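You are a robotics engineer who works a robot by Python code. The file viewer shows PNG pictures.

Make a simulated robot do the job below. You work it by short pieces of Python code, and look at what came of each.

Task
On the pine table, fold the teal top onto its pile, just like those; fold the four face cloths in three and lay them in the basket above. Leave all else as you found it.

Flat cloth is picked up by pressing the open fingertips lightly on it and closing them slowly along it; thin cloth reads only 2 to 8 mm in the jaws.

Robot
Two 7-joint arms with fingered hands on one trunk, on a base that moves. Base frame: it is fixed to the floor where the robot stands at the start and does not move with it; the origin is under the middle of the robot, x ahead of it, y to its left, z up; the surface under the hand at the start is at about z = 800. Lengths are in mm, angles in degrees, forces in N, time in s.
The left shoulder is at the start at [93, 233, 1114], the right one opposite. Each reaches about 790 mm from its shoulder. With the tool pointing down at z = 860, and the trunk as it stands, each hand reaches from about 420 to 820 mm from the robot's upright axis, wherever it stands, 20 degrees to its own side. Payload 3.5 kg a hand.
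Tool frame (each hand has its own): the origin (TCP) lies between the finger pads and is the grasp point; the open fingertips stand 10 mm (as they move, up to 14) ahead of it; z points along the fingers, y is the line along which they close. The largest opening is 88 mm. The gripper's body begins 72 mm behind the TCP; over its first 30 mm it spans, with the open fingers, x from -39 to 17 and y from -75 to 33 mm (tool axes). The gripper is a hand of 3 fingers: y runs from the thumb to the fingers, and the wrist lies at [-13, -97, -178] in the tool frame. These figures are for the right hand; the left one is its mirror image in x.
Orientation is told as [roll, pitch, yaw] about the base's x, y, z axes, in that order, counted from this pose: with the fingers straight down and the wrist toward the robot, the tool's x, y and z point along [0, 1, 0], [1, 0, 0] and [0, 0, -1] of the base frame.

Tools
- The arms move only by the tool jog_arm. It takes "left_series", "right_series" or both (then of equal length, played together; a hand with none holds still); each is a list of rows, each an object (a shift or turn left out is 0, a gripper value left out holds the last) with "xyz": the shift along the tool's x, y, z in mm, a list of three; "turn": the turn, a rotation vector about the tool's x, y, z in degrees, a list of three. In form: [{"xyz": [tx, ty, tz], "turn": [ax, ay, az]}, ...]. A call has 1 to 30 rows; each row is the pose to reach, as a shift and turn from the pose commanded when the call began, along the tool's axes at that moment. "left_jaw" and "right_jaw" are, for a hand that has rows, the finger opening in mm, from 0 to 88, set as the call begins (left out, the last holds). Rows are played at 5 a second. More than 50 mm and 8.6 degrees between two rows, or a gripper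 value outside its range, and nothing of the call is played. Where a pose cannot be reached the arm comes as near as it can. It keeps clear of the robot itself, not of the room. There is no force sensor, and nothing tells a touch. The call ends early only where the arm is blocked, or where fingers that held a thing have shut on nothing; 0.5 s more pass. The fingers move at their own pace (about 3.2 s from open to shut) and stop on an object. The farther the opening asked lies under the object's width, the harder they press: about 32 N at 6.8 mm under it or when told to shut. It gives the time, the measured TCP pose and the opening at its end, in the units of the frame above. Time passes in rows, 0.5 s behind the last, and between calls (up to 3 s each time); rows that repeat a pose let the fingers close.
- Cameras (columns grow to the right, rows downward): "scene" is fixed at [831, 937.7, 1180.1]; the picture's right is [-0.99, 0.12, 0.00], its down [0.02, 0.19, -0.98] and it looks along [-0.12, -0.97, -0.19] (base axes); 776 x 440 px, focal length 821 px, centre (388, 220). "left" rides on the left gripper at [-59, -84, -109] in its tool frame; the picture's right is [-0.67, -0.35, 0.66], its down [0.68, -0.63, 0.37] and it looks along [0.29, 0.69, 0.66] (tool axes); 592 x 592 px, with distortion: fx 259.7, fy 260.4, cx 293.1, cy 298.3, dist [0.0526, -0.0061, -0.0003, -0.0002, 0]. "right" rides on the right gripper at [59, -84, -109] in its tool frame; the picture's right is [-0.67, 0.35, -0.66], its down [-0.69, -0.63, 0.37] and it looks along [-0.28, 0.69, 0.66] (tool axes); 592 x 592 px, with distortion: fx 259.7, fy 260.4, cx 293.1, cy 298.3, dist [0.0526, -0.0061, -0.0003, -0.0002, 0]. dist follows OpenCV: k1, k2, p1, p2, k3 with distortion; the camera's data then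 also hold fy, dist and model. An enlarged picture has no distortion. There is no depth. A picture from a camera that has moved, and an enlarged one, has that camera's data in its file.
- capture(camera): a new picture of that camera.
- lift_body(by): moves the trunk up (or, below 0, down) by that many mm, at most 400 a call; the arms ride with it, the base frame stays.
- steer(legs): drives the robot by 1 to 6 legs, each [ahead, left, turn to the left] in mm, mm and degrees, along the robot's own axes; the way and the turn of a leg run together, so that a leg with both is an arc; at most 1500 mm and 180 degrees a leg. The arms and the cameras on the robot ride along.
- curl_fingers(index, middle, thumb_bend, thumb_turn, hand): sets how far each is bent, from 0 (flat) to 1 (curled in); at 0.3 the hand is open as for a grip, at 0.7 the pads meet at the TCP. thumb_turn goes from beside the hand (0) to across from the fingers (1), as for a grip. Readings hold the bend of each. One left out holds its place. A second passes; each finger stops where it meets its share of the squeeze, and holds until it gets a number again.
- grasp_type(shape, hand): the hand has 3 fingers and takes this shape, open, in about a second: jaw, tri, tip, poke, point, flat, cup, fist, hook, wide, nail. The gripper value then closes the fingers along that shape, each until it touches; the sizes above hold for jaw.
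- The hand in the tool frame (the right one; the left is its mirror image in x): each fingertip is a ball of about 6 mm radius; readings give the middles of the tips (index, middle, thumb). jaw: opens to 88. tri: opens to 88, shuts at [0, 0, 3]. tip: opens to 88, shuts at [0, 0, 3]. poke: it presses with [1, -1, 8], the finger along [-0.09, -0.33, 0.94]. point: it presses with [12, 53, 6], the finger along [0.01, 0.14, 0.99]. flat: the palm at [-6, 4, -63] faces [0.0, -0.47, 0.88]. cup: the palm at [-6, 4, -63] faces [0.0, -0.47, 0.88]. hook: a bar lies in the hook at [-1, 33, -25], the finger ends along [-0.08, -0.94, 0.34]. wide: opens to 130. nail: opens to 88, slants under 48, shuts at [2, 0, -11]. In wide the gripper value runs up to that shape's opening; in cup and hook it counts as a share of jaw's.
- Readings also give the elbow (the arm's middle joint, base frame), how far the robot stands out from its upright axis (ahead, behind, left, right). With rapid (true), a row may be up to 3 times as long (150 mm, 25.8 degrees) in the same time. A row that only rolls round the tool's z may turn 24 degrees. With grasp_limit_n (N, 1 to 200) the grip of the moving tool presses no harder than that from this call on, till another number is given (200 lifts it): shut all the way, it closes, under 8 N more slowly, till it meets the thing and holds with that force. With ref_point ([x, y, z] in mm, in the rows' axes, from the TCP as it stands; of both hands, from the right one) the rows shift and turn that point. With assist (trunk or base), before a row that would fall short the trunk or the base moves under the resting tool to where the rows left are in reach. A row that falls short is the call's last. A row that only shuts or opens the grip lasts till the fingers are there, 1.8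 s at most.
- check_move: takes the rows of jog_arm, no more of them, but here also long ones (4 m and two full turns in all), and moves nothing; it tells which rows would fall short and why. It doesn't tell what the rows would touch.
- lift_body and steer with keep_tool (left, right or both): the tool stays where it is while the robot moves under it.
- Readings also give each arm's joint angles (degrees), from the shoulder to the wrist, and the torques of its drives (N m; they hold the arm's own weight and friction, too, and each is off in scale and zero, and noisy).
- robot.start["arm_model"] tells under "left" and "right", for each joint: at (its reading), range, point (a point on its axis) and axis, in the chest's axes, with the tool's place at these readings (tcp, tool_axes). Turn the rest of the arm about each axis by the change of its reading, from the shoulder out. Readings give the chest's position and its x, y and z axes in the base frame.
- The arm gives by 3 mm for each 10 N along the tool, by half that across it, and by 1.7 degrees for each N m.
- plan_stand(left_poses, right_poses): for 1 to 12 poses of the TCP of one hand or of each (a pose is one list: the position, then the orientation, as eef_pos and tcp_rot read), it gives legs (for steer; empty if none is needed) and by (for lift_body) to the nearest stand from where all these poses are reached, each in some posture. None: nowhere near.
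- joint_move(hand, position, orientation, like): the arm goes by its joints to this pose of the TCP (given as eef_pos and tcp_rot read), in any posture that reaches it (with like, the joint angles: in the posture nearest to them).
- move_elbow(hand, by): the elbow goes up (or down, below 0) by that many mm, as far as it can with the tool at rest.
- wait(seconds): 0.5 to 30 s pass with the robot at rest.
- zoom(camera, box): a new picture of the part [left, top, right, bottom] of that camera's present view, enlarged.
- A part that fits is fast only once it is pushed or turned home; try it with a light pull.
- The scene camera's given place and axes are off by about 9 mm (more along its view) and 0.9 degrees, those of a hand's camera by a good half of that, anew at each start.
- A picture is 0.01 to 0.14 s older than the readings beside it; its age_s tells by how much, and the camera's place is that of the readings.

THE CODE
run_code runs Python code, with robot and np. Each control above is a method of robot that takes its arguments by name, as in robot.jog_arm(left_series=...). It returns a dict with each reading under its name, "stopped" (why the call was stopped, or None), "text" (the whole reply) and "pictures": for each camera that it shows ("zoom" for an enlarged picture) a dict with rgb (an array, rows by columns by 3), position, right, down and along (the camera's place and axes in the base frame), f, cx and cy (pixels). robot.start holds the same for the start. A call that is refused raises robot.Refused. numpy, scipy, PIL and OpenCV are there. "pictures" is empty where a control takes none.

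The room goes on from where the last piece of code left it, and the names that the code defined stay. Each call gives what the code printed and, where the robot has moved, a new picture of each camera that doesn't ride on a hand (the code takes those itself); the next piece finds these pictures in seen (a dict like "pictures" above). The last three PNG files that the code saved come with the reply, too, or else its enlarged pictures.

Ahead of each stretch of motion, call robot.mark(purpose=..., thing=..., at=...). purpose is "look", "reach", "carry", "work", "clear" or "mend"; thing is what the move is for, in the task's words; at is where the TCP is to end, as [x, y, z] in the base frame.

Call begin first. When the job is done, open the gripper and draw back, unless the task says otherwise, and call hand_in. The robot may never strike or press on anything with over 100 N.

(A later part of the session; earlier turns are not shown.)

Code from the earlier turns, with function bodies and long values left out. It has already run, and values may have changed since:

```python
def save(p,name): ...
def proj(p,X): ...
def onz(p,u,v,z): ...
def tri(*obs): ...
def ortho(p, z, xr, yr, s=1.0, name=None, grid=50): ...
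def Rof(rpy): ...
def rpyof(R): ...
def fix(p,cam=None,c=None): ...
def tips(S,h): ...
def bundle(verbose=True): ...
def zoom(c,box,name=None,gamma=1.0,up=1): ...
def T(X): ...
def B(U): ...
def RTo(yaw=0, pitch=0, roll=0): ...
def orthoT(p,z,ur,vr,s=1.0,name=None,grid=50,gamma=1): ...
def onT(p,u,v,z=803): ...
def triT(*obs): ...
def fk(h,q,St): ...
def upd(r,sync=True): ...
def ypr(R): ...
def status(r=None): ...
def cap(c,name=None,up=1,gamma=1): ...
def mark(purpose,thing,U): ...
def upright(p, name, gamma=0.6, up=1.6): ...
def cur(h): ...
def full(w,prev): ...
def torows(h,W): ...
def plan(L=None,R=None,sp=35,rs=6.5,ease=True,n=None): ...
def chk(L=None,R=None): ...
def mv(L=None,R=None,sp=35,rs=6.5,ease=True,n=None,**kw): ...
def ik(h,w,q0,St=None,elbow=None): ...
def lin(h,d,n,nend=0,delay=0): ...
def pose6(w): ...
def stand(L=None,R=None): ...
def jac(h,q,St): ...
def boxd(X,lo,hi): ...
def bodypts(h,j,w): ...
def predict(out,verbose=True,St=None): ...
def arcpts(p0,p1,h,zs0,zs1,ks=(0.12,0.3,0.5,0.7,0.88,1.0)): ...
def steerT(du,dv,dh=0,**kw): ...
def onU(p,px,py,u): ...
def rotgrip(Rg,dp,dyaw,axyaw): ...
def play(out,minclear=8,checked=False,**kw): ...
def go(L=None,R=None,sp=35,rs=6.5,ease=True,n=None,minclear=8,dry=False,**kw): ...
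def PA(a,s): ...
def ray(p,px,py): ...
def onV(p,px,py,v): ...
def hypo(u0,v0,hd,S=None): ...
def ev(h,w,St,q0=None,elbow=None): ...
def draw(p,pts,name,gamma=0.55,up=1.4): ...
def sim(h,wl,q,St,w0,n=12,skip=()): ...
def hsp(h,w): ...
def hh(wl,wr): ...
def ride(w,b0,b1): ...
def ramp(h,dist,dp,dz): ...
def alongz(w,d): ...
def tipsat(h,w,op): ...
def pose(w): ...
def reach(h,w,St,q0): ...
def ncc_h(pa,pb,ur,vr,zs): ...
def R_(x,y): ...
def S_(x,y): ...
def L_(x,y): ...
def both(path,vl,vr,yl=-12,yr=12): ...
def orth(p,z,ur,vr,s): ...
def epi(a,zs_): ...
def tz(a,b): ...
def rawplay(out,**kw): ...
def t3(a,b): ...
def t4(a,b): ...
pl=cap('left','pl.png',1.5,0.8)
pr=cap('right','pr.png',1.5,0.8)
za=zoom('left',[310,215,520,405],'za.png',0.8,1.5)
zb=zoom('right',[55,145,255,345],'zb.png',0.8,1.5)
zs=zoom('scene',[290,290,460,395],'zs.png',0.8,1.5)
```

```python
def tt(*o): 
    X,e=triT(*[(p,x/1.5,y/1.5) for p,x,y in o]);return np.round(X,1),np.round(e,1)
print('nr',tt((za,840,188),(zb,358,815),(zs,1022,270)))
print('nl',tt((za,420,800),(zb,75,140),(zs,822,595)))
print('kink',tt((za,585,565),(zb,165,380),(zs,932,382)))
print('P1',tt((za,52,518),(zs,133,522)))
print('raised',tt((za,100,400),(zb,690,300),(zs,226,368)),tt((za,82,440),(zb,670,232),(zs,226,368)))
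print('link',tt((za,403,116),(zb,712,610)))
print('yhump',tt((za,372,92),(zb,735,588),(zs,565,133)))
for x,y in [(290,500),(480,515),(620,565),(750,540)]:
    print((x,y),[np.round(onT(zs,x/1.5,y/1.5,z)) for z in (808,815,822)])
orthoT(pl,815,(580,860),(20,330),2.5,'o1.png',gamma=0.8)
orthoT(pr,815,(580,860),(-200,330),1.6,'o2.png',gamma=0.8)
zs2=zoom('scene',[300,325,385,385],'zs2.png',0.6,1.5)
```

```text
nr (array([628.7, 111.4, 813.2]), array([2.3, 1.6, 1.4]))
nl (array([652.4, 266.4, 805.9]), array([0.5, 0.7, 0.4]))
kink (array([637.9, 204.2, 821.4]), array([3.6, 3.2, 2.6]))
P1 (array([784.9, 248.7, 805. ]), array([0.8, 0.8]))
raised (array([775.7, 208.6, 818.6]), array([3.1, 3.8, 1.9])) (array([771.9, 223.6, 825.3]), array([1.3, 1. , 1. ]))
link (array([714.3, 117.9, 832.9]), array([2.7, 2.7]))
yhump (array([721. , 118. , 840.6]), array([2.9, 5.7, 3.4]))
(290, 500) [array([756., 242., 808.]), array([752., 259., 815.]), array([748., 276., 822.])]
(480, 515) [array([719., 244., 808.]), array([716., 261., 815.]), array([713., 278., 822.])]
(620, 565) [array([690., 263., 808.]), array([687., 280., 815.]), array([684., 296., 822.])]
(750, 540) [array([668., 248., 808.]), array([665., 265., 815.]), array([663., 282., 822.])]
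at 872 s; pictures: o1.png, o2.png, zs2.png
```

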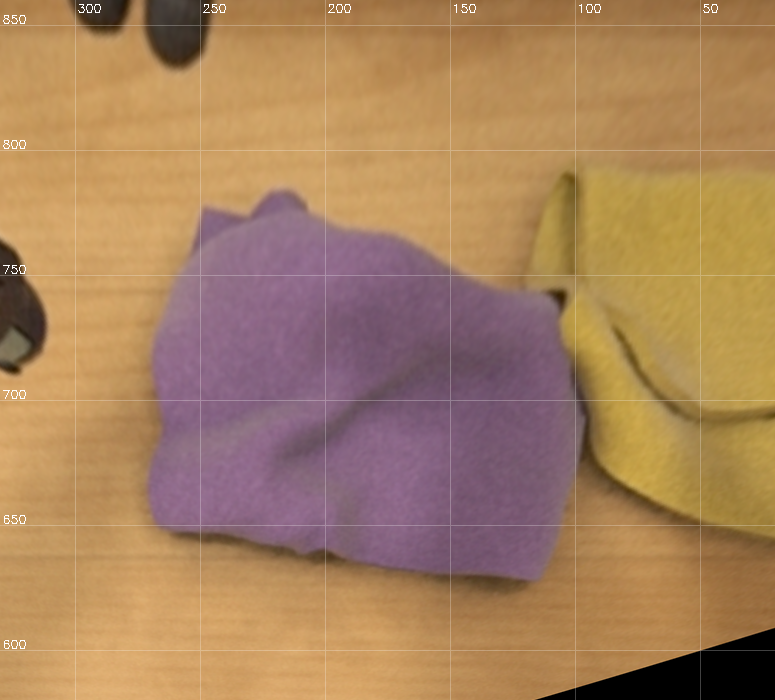

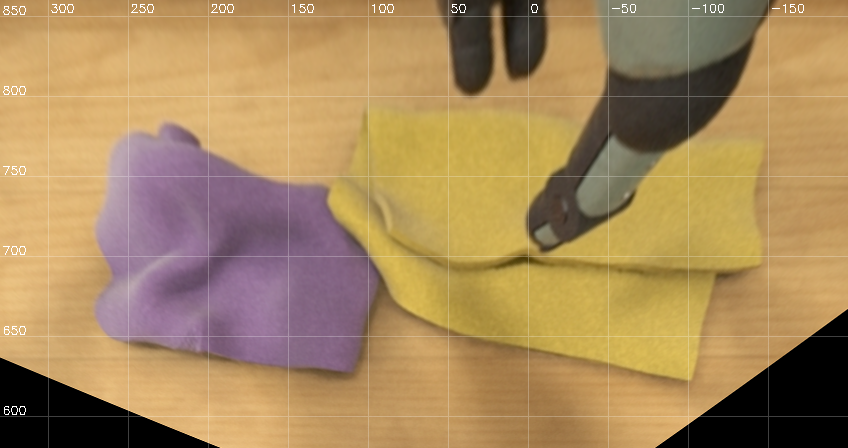

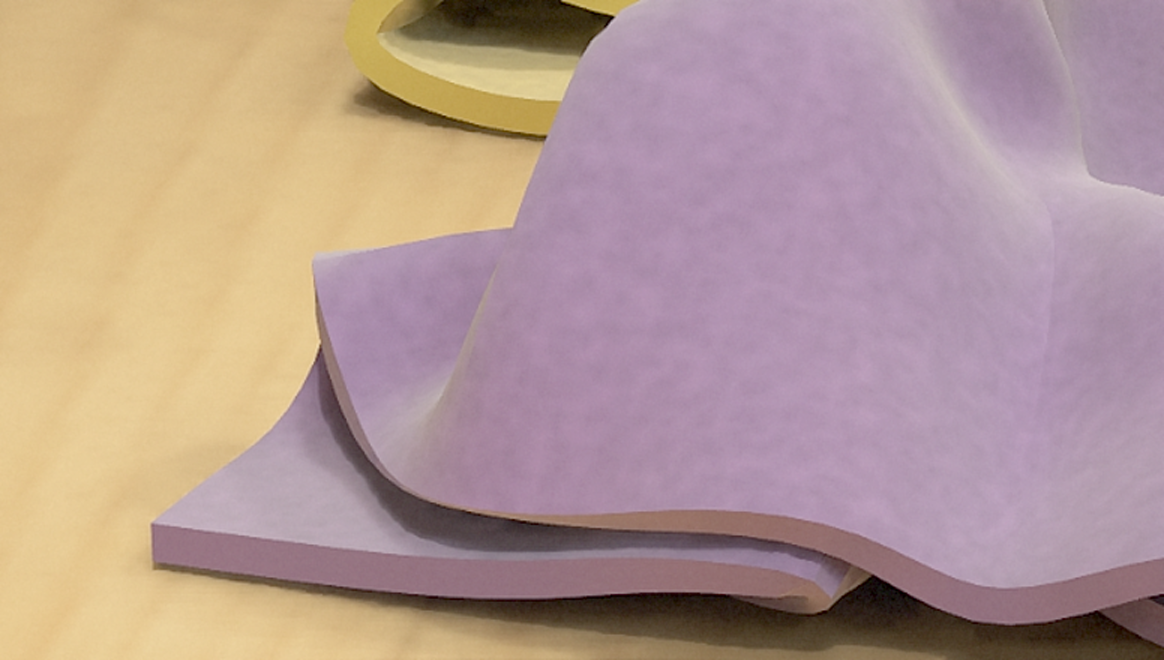

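```python
mark('mend','purple face cloth snagged on the yellow one: take its near-left corner',[659,240,813])
go(L=[(657,255,905,-18,7,0),(657,242,852,-13,10,0)],lj=32,sp=30,quiet=True)
pl=cap('left')
tp=tipsat('left',(659,240,812,-13,10,0),32);print(np.round(tp,1))
za=zoom('left',[230,230,440,440])
draw(za,[np.array([t[0],t[1],806]) for t in tp],'za.png',0.8,1.5)
zs=zoom('scene',[300,270,470,395],'zs.png',0.8,1.5)
status()
```

```text
left clear {'table': 102} end elbow [276. 401. 992.] q [  7  57  -9 117  57 -61  37] lim 26 err 0
[[679.5 230.1 812.9]
 [682.6 243.8 812.9]
 [638.2 244.8 806.2]]
t 874.0 stopped None base [193.3 -89. ] 0.2 chest [ 203.7  -88.3 1166.4] bow 7.0 travel [-243.0, 211.0] out [510.0, 250.0, 570.0, 300.0]
  left [657.1 242.6 852.3] [-13.   10.1  -0.1] w 32.2 elbow [271.4 397.  990. ] q [  6  56  -8 118  58 -61  36]
  right [640.1  41.1 954.6] [20.3  1.8 -0.2] w 33.9 elbow [ 530.2 -280.8 1042. ] q [  71    8  -56   98   66 -117  103]
at 874 s; pictures: scene, za.png, zs.png
```

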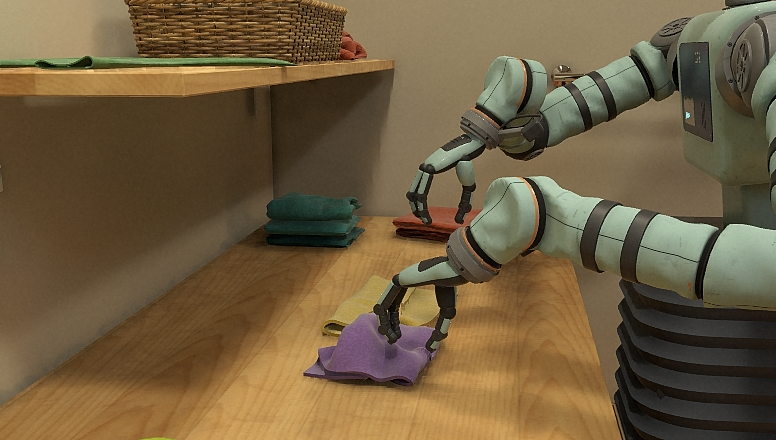

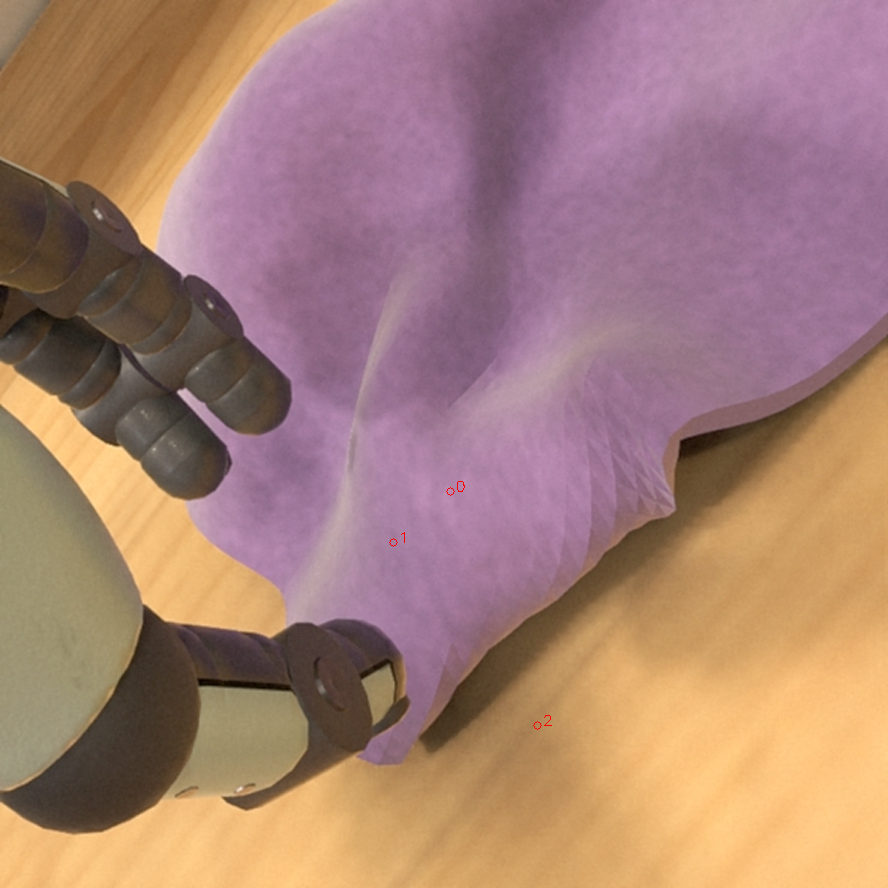

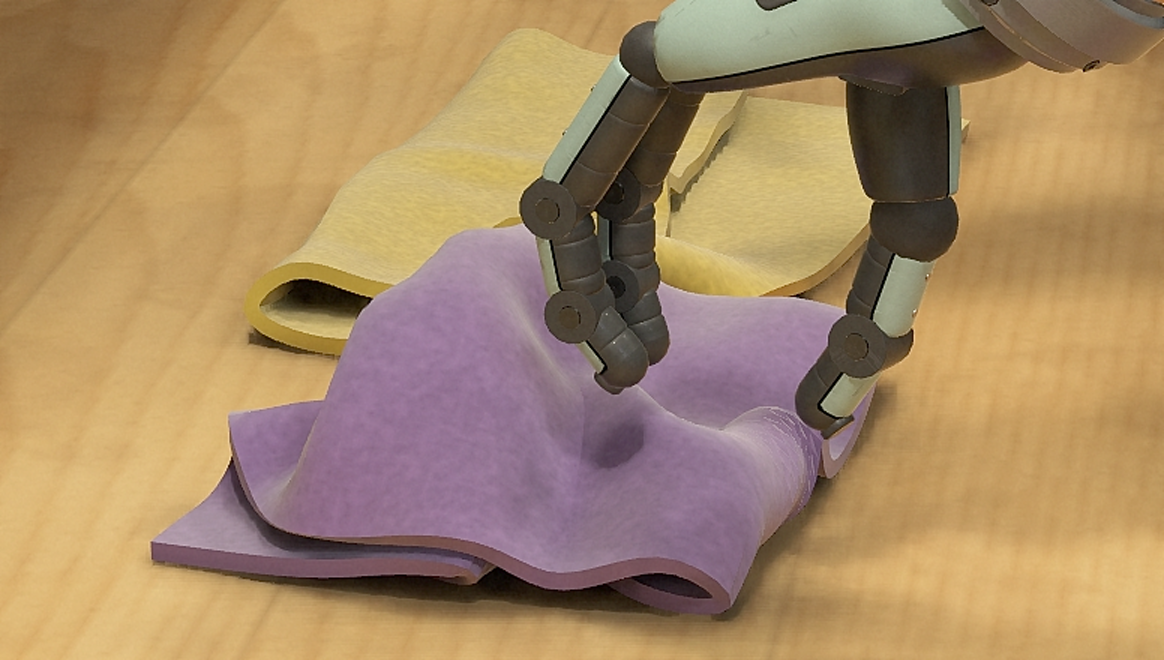

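```python
play({'left':lin('left',[2,1,-39.5],5,0)},minclear=-10,quiet=True)
play({'left':lin('left',[3,-1,-2.5,0,14],7,3)},lj=0,lim=18,minclear=-10,quiet=True)
status()
mark('mend','purple face cloth: lift its corner to open it out',[665,250,900])
go(L=[(662,244,840,-13,22,0),(665,250,900,-13,20,0)],sp=25,minclear=-10,quiet=True)
status()
pl=cap('left','pl.png',1.5,0.8);pr=cap('right','pr.png',1.5,0.8)
zs=zoom('scene',[280,220,500,400],'zs.png',0.8,1.5)
```

```text
t 877.6 stopped None base [193.4 -89. ] 0.2 chest [ 201.8  -89.1 1166.4] bow 6.9 travel [-243.0, 211.0] out [500.0, 250.0, 530.0, 300.0]
  left [661.5 243.5 815.1] [-13.1  24.    0.1] w 0.0 elbow [229.8 367.1 953. ] q [ -2  47  -7 112  42 -36  22]
  right [639.5  40.9 954.9] [20.3  1.9 -0.2] w 33.9 elbow [ 529.9 -279.9 1042. ] q [  71    8  -56   98   66 -117  102]
left clear {'table': 75} end elbow [256. 404. 995.] q [  2  57  -2 121  56 -54  34] lim 23 err 0
t 879.0 stopped None base [193.3 -89. ] 0.2 chest [ 203.6  -88.3 1166.3] bow 7.0 travel [-243.0, 211.0] out [500.0, 250.0, 570.0, 300.0]
  left [664.8 251.3 901. ] [-13.   20.2  -0.1] w 0.0 elbow [ 253.5  405.7 1001. ] q [  1  58  -1 122  56 -53  34]
  right [639.6  40.7 954.7] [19.8  1.8 -0.2] w 33.9 elbow [ 529.9 -279.9 1042. ] q [  71    8  -56   98   66 -118  103]
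at 879 s; pictures: scene, pl.png, pr.png, zs.png
```

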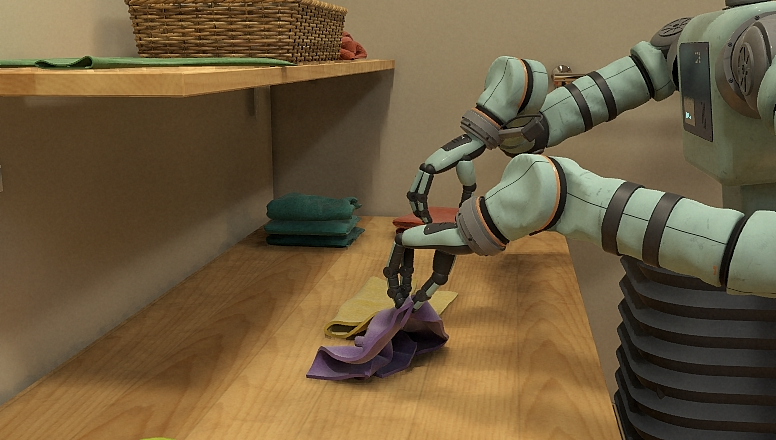

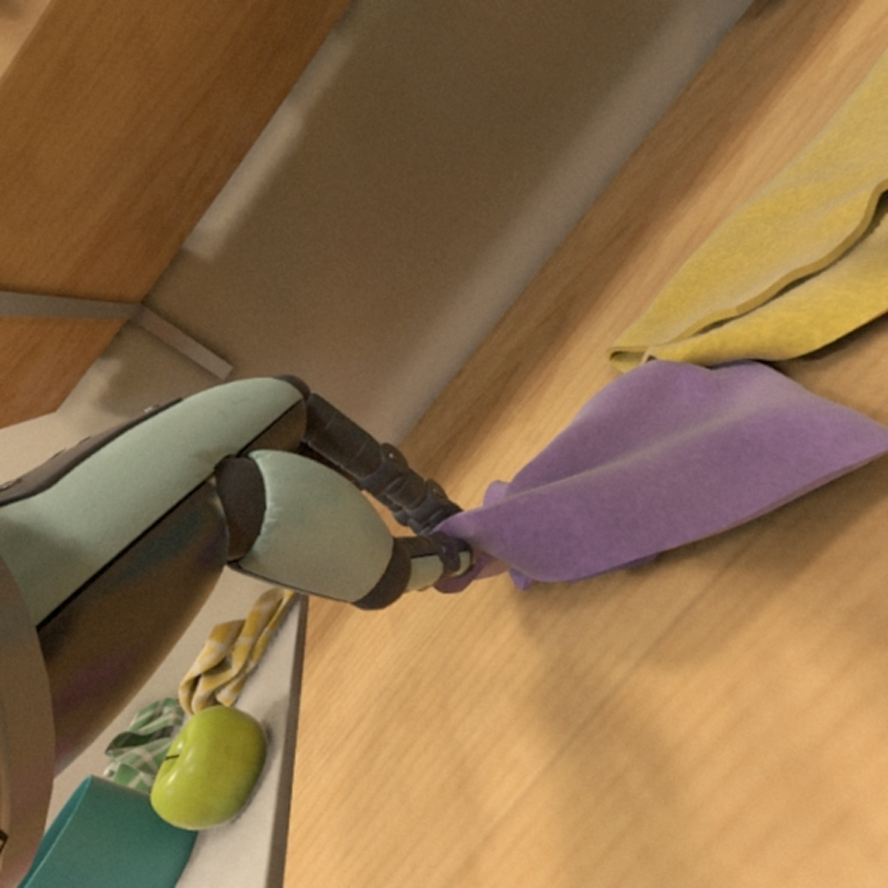

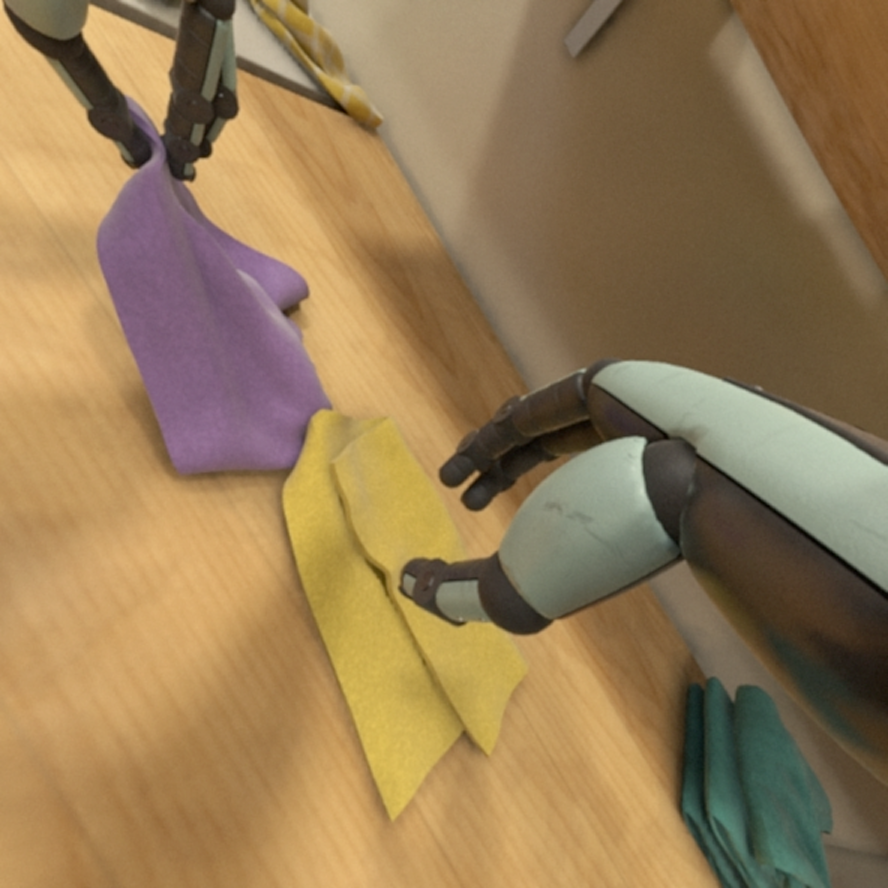

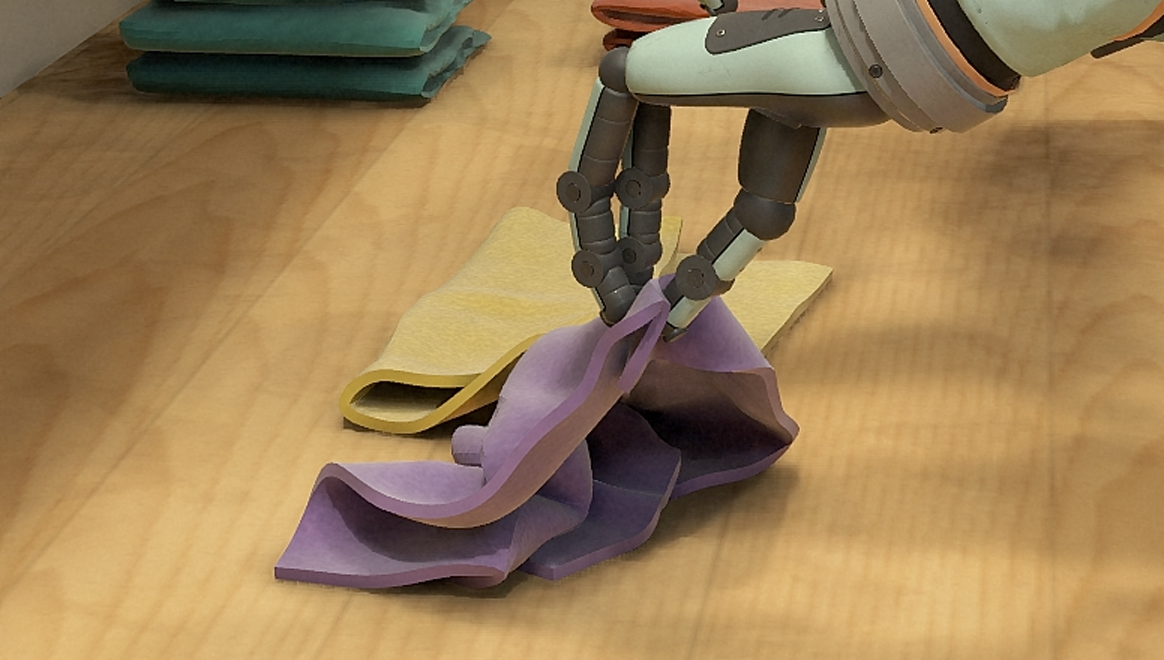

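```python
mark('mend','purple face cloth: turn it over to bare the snag',[690,130,990])
L=[(672,225,945,-13,18,0),(682,175,980,-13,15,0),(690,125,990,-13,12,0)]
R=[(635,0,965,20,2,0),(630,-60,975,20,2,0),(625,-130,980,20,2,0)]
print([hh(a,b) for a,b in zip(L,R)])
go(L=L,R=R,sp=25,quiet=True)
status()
pl=cap('left','pl.png',1.5,0.8)
zs=zoom('scene',[280,190,500,380],'zs.png',0.7,1.5)
```

```text
[(136, 17, 17, 'shelf', 183), (141, 17, 17, 'shelf', 151), (163, 17, 17, 'shelf', 136)]
left clear {} end elbow [ 404.  375. 1028.] q [ 37  56 -21 127  68 -94  69] lim 16 err 0
right clear {'rust': 117} end elbow [ 504. -436. 1033.] q [  58   36  -45  128   79 -123  101] lim 16 err 0
t 881.9 stopped None base [193.3 -89. ] 0.2 chest [ 204.   -89.6 1166.9] bow 7.0 travel [-243.0, 211.0] out [530.0, 250.0, 540.0, 420.0]
  left [690.1 125.9 989.8] [-13.   12.   -0.3] w 0.0 elbow [ 400.1  377.1 1032. ] q [ 36  56 -20 128  68 -93  69]
  right [ 624.7 -129.8  979.8] [19.9  2.  -0.1] w 33.9 elbow [ 510.9 -442.5 1047. ] q [  61   37  -48  128   80 -121  103]
at 882 s; pictures: scene, pl.png, zs.png
```

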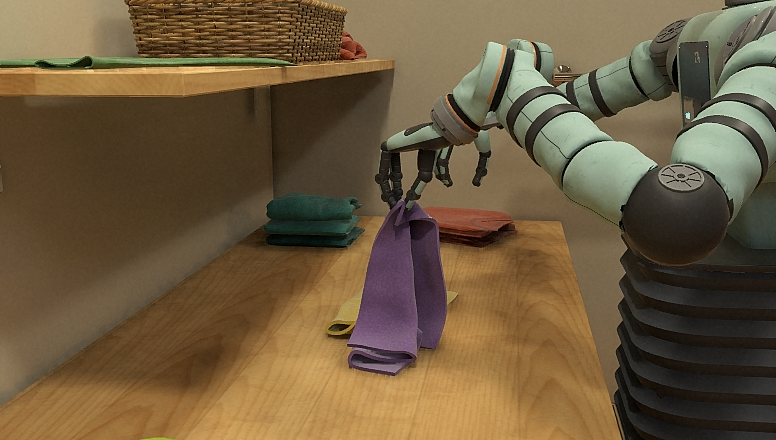

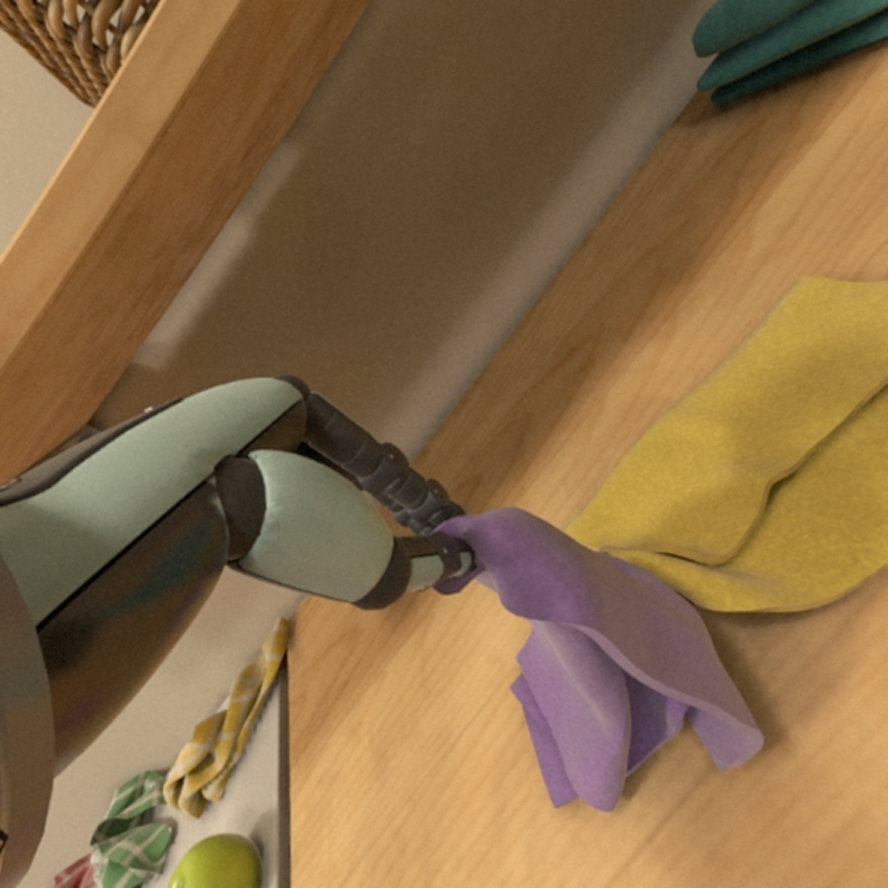

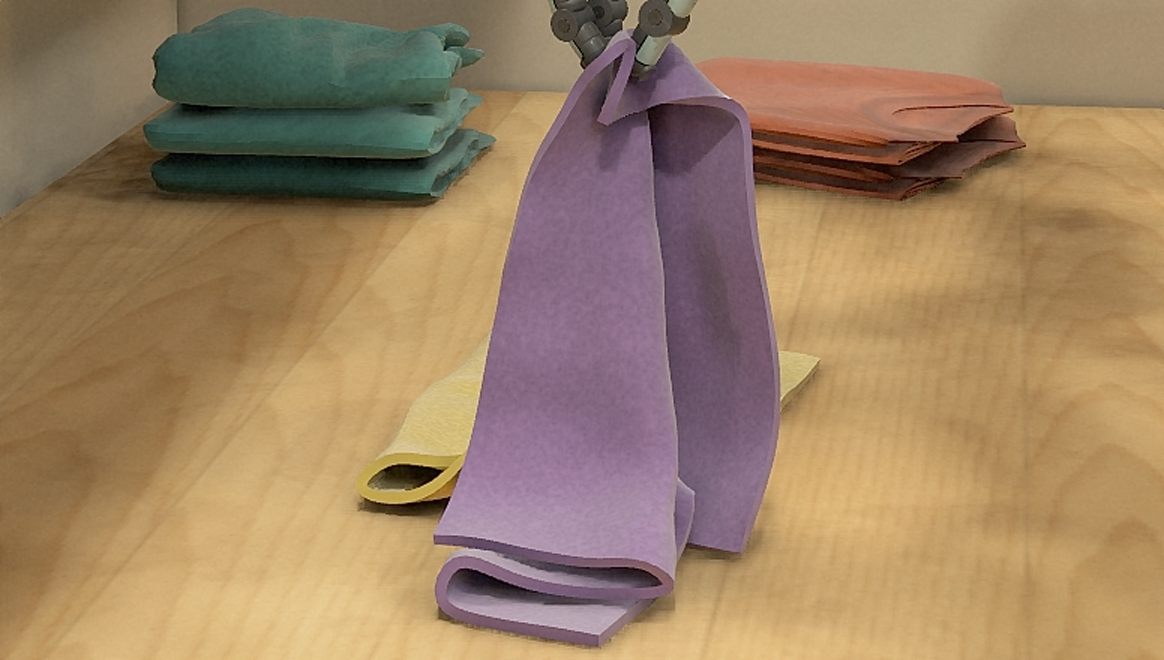

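```python
mark('mend','purple face cloth: lay it over, inner face up',[735,-10,838])
L=[(712,85,975,-25,10,0),(728,35,930,-38,8,0),(735,0,872,-48,4,0),(735,-10,838,-52,0,0)]
R=[(622,-160,985,20,2,0),(620,-190,988,20,2,0),(618,-205,990,20,2,0),(618,-210,990,20,2,0)]
print([hh(a,b) for a,b in zip(L,R)])
go(L=L,R=R,sp=22,quiet=True)
status()
pl=cap('left','pl.png',1.5,0.8);pr=cap('right','pr.png',1.5,0.8)
zs=zoom('scene',[270,230,490,390],'zs.png',0.7,1.5)
```

```text
[(185, 17, 17, 'shelf', 123), (199, 3, 2, 'shelf', 137), (196, 4, 2, 'shelf', 130), (200, 17, 1, 'shelf', 136)]
left clear {'shelf': 117, 'table': 83} end elbow [470. 262. 986.] q [ 48  32 -39  88  76 -74  14] lim 19 err 0
right clear {'rail': 67} end elbow [ 464. -515. 1054.] q [  52   51  -36  135   83 -113   92] lim 8 err 0
t 884.8 stopped None base [193.3 -89. ] 0.2 chest [ 203.9  -90.4 1167.3] bow 7.0 travel [-243.0, 211.0] out [580.0, 250.0, 430.0, 500.0]
  left [734.7  -9.9 838. ] [-51.8  -0.   -0.2] w 0.0 elbow [467.5 262.8 987. ] q [ 48  33 -39  89  76 -74  14]
  right [ 617.8 -210.1  989.5] [19.9  2.  -0.1] w 33.9 elbow [ 465.6 -516.  1055. ] q [  52   51  -37  136   84 -115   93]
at 885 s; pictures: scene, pl.png, pr.png, zs.png
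```

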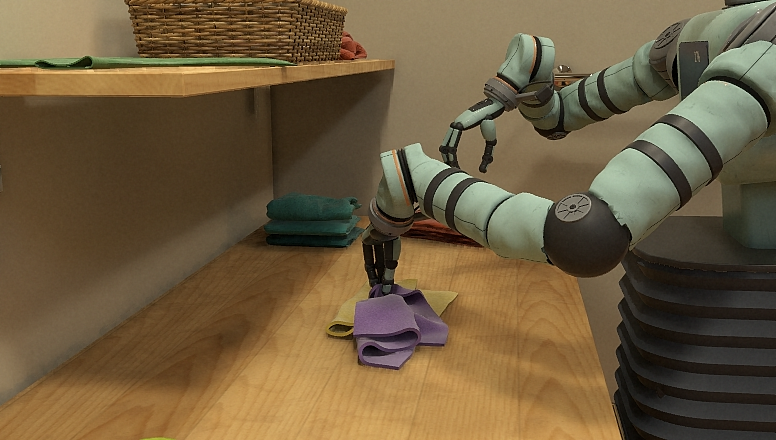

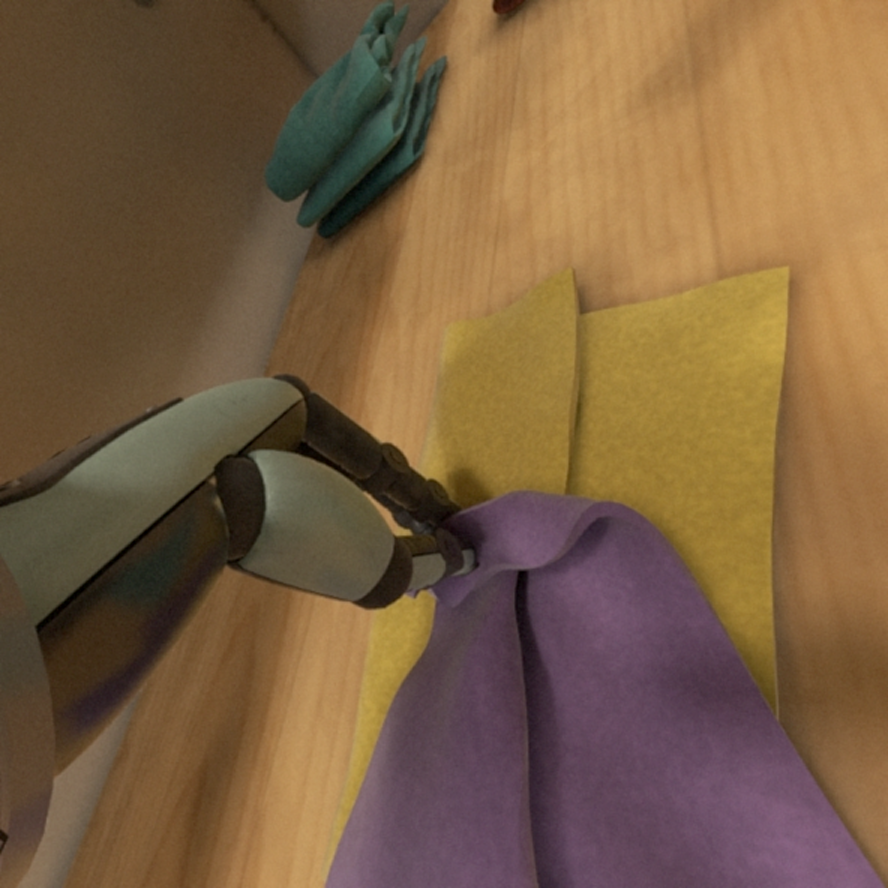

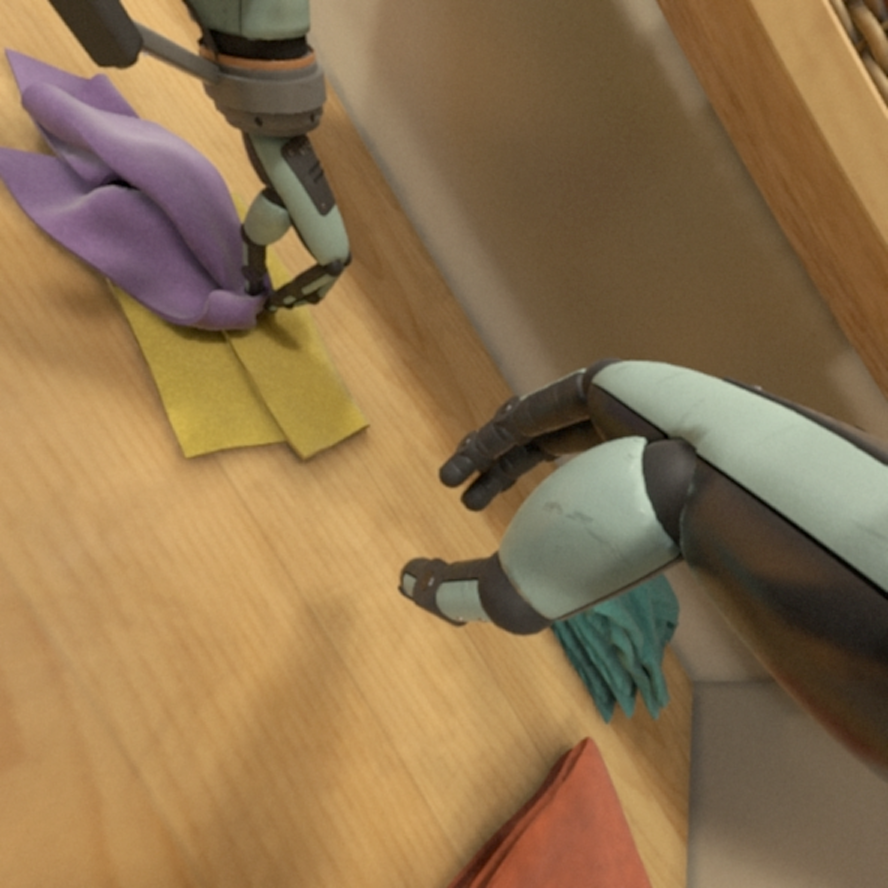

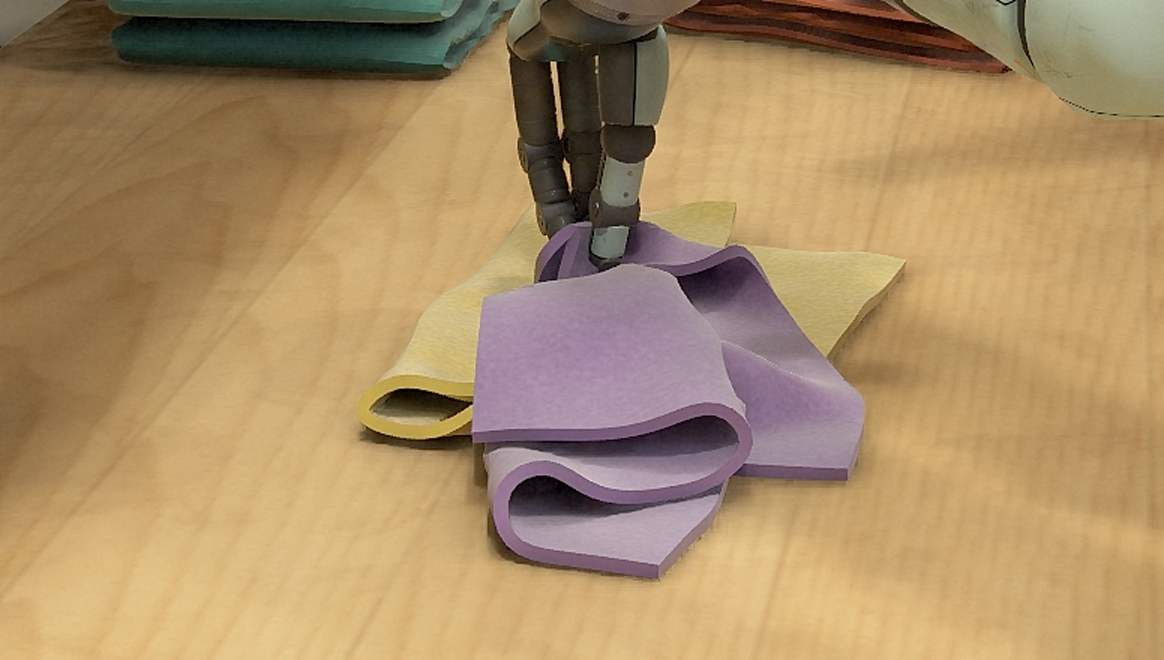

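```python
mark('mend','purple face cloth: take the corner of the pleat',[712,250,885])
play({'left':lin('left',[3,-3,0],1,2)},lj=24,minclear=-10,quiet=True)
L=[(738,-10,875,-52,2,0),(730,60,915,-54,12,0),(718,170,915,-57,28,0),(708,250,885,-60,42,0)]
R=[(620,-190,985,20,2,0),(622,-150,975,20,2,0),(625,-110,965,22,2,0),(630,-70,950,25,2,0)]
print([hh(a,b) for a,b in zip(L,R)])
go(L=L,R=R,sp=35,quiet=True,lj=24)
status()
pl=cap('left','pl.png',1.5,0.8);pr=cap('right','pr.png',1.5,0.8)
zs=zoom('scene',[270,230,490,390],'zs.png',0.7,1.5)
```

```text
[(172, 4, 2, 'shelf', 115), (185, 3, 2, 'shelf', 125), (250, 2, 2, 'shelf', 168), (296, 2, 2, 'shelf', 196)]
left clear {'shelf': 113, 'table': 87, 'white': 116, 'cups': 104} end elbow [344. 357. 965.] q [ 21  45   3  72 144 -83 -60] lim 19 err 0
right clear {'rail': 79, 'rust': 110} end elbow [ 515. -392. 1023.] q [  61   27  -52  118   70 -114   94] lim 9 err 0
t 888.5 stopped None base [193.3 -89. ] 0.2 chest [ 203.9  -89.1 1166.9] bow 7.0 travel [-243.0, 211.0] out [540.0, 250.0, 560.0, 370.0]
  left [707.8 250.9 885.3] [-60.1  42.2   0.1] w 24.1 elbow [340.9 354.8 962. ] q [ 20  44   5  72 144 -84 -59]
  right [629.5 -69.5 949.4] [24.7  2.  -0.3] w 33.9 elbow [ 516.9 -392.2 1025. ] q [  61   27  -53  119   70 -115   96]
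at 889 s; pictures: scene, pl.png, pr.png, zs.png
```

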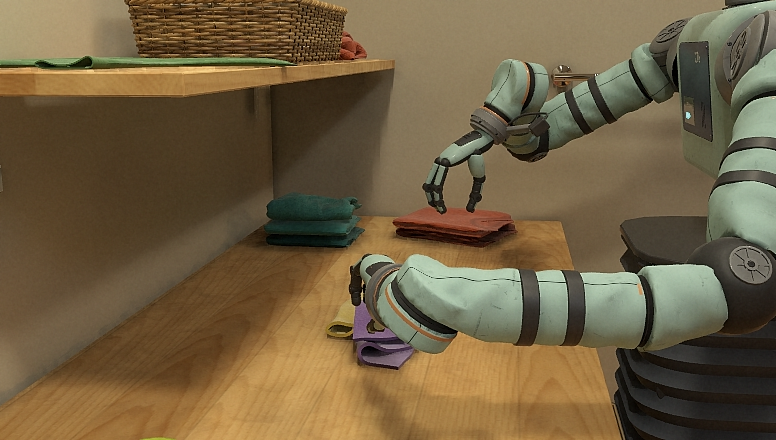

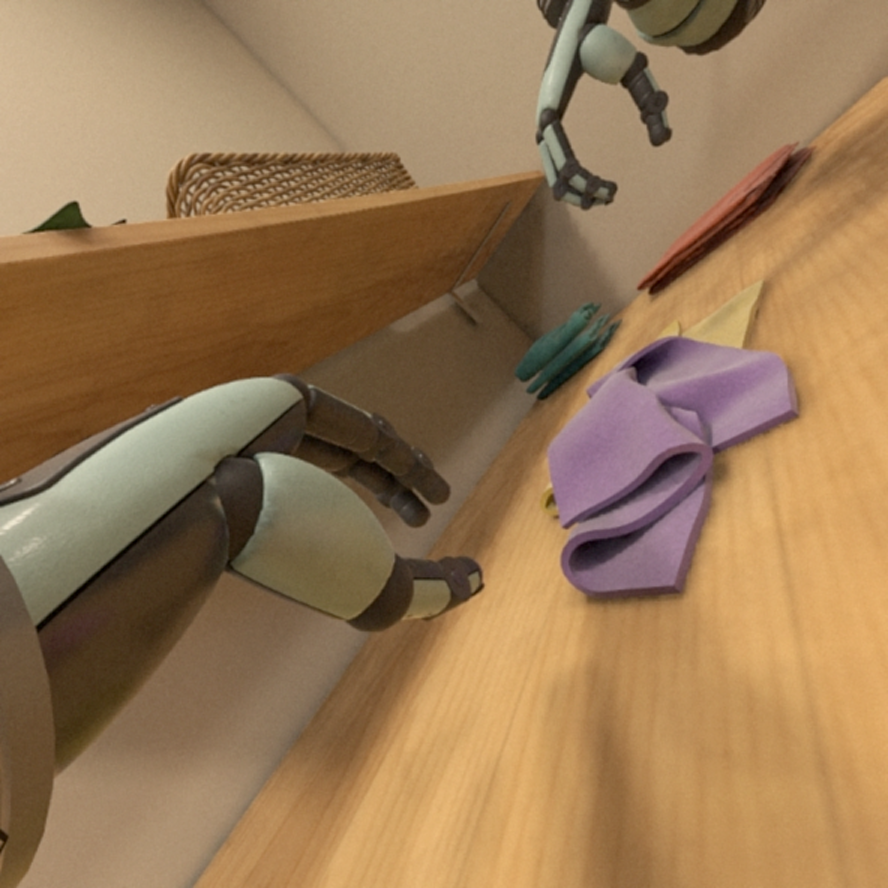

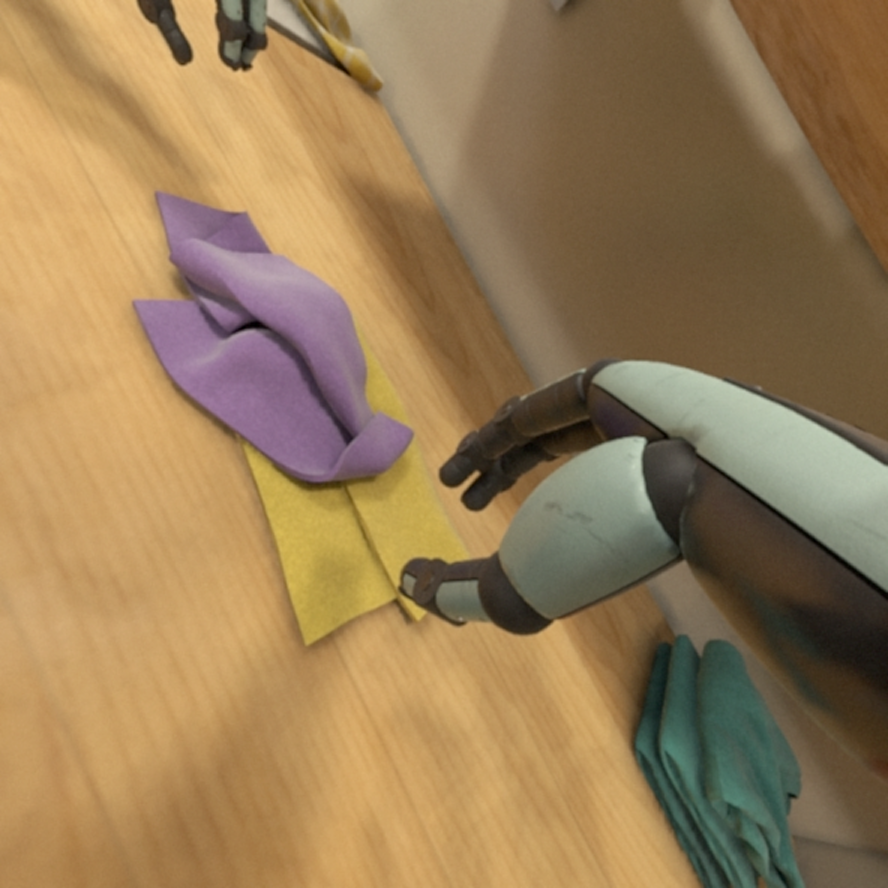

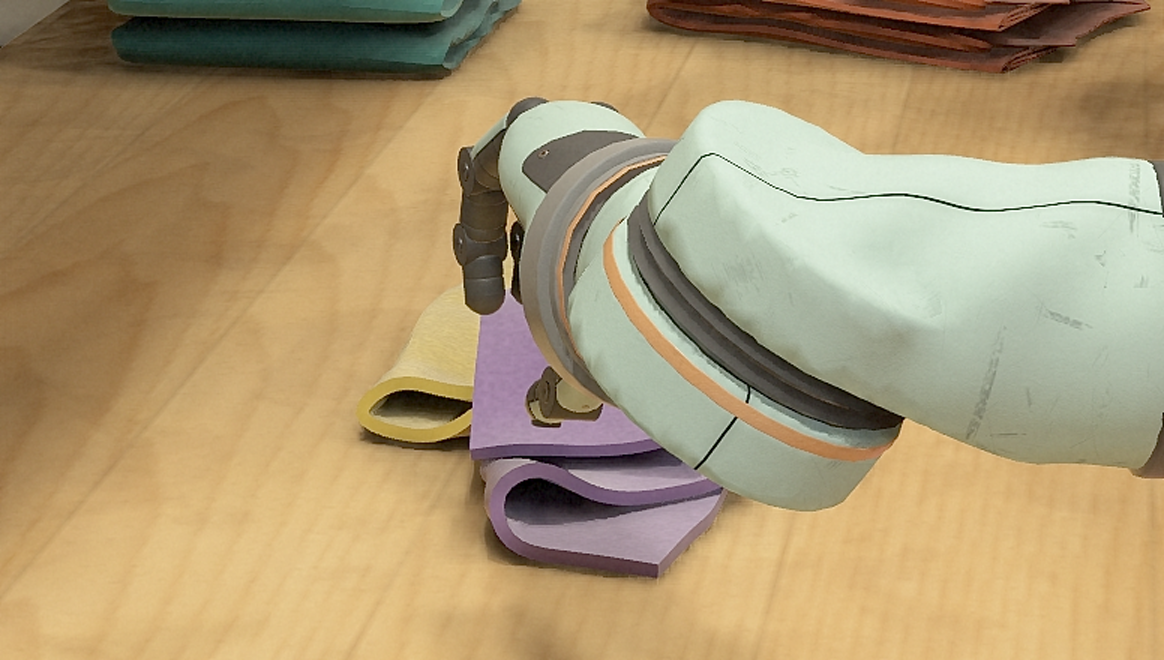

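```python
za=zoom('left',[345,240,515,410],'za.png',0.7,1.5)
zb=zoom('right',[75,110,285,330],'zb.png',0.7,1.5)
```

```text
at 889 s; pictures: za.png, zb.png
```

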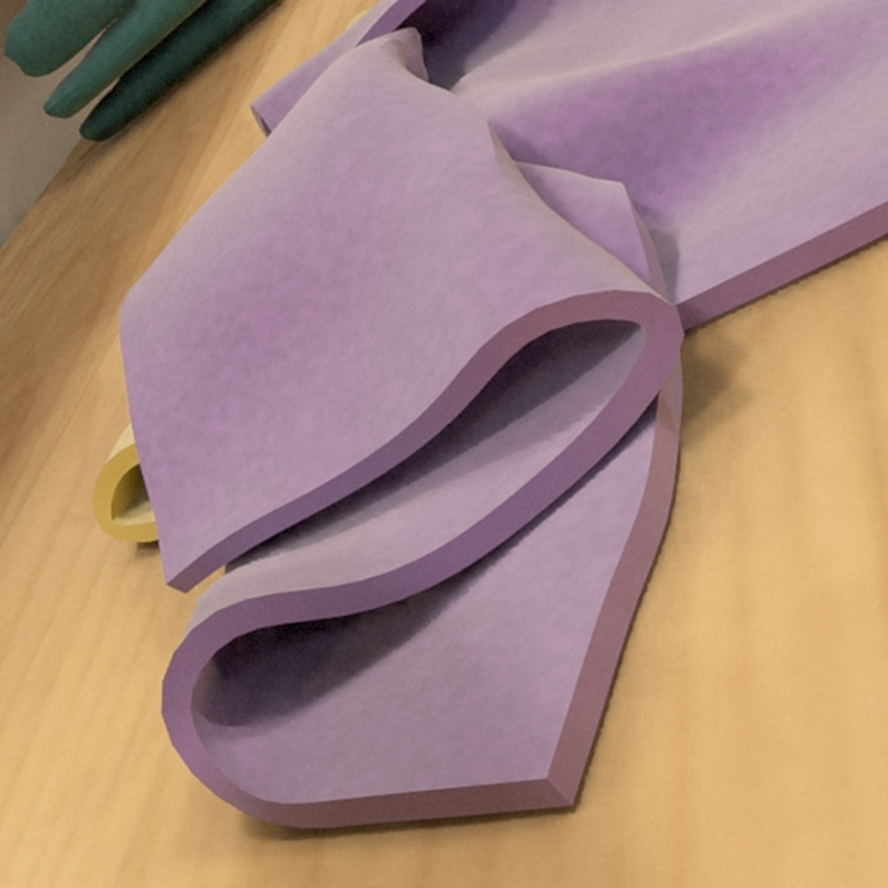

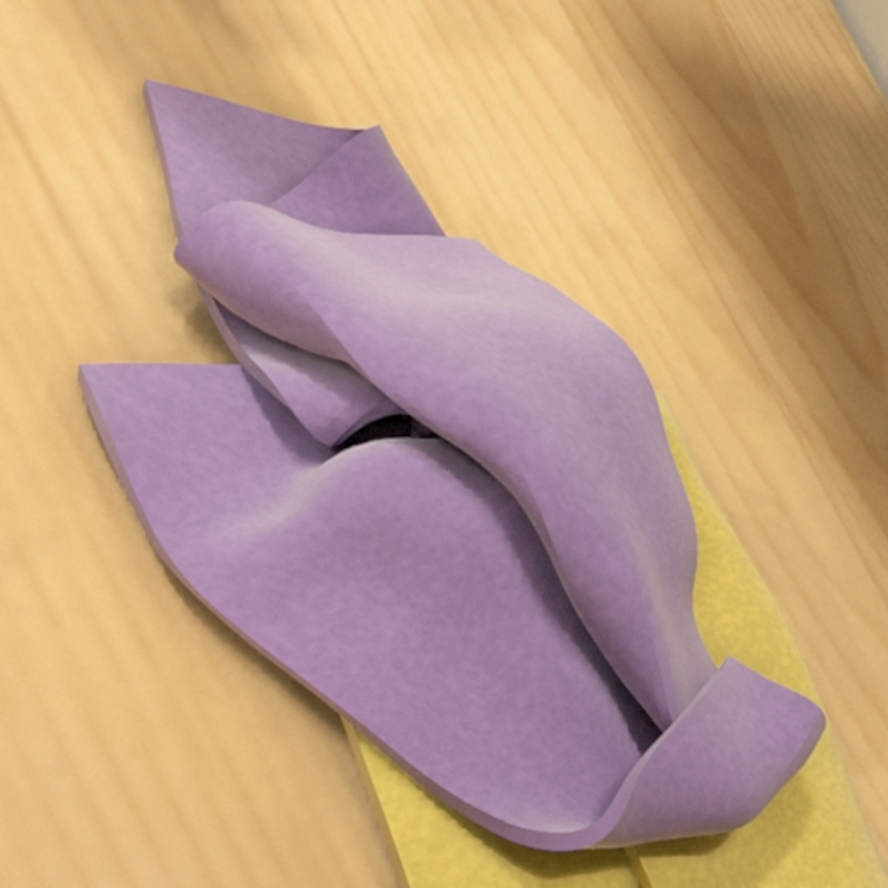

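```python
print('P1',tt((za,168,583),(zb,478,240),(zs,470,450)))
print('P4',tt((za,548,779),(zb,147,81),(zs,660,565)))
print('P3',np.round(onT(zb,79/1.5,367/1.5,804.3)))
print('toploop',tt((za,682,330),(zb,177,257)))
print('lowloop',tt((za,215,612),(zb,380,126),(zs,520,460)))
print('rfold',tt((za,623,184),(zb,335,445)))
print('P2',np.round(onT(zb,728/1.5,658/1.5,835)),np.round(onT(zb,825/1.5,715/1.5,825)))
for x,y in [(250,520),(400,425),(480,345),(600,292)]:
    print([np.round(onV(za,x/1.5,y/1.5,v)) for v in (180,190)])
```

```text
P1 (array([742.7, 161.4, 817.7]), array([0.5, 0.7, 0.7]))
P4 (array([676.3, 214.3, 804.5]), array([0.9, 0.6, 1. ]))
P3 [628. 126. 804.]
toploop (array([656.2, 150.8, 812.9]), array([0.7, 0.7]))
lowloop (array([720.3, 188. , 825.3]), array([3.3, 2.5, 1.2]))
rfold (array([668.5,  96. , 813.5]), array([2.5, 2.5]))
P2 [738.  10. 835.] [773. -14. 825.]
[array([706., 180., 830.]), array([699., 190., 836.])]
[array([678., 180., 833.]), array([672., 190., 838.])]
[array([663., 180., 838.]), array([658., 190., 842.])]
[array([648., 180., 836.]), array([644., 190., 841.])]
at 889 s; pictures: none, as the robot has not moved
```

```python
mark('mend','purple face cloth: stroke the pleat out',[880,110,812])
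L=[(718,200,872,-54,28,0),(727,152,848,-48,12,0),(729,147,819,-46,6,0)]
R=[(650,-10,900,28,2,0),(673,50,848,30,2,0),(675,54,816.5,30,2,0)]
print([hh(a,b) for a,b in zip(L,R)])
go(L=L,R=R,sp=25,quiet=True,lj=0,rj=0,minclear=-10)
status()
L=[(742,146,816,-45,6,0),(760,144,811.5,-44,6,0),(800,138,811,-42,7,0),(840,126,811,-40,9,0),(880,110,811,-38,12,0)]
go(L=L,sp=14,quiet=True,minclear=-10)
status()
pl=cap('left','pl.png',1.5,0.8);pr=cap('right','pr.png',1.5,0.8)
zs=zoom('scene',[240,230,490,390],'zs.png',0.7,1.5)
```

```text
[(172, 2, 2, 'shelf', 199), (60, 2, 2, 'shelf', 173), (52, 2, 2, 'shelf', 176)]
left clear {'table': 67, 'cups': 119} end elbow [393. 349. 985.] q [ 32  48 -27  91  86 -62  -7] lim 25 err 0
right clear {'table': 62, 'rust': 109} end elbow [ 503. -282.  998.] q [ 62   6 -65  78  44 -78  75] lim 28 err 0
t 891.0 stopped None base [193.3 -89. ] 0.2 chest [ 203.2  -88.9 1166.9] bow 7.0 travel [-243.0, 211.0] out [570.0, 250.0, 510.0, 300.0]
  left [728.8 148.4 819.5] [-46.1   5.9  -0. ] w 0.0 elbow [389.1 345.1 981. ] q [ 31  47 -24  91  86 -64  -7]
  right [674.7  55.  816.9] [30.1  2.1 -0.2] w 0.0 elbow [ 502.5 -282.1  996. ] q [ 62   6 -64  78  44 -79  75]
left clear {'table': 59} end elbow [ 502.  228. 1011.] q [ 56  26 -23  42  85 -52 -30] lim 40 err 0
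t 894.1 stopped None base [193.3 -89. ] 0.2 chest [ 203.8  -89.4 1166.9] bow 7.0 travel [-243.0, 211.0] out [720.0, 250.0, 390.0, 300.0]
  left [879.4 111.8 811.9] [-38.2  11.7  -0.1] w 0.0 elbow [ 499.4  233.1 1010. ] q [ 55  27 -24  45  85 -53 -28]
  right [674.9  54.7 816.6] [30.   2.1 -0.1] w 0.0 elbow [ 502.5 -282.1  996. ] q [ 62   6 -64  78  44 -79  75]
at 894 s; pictures: scene, pl.png, pr.png, zs.png
```

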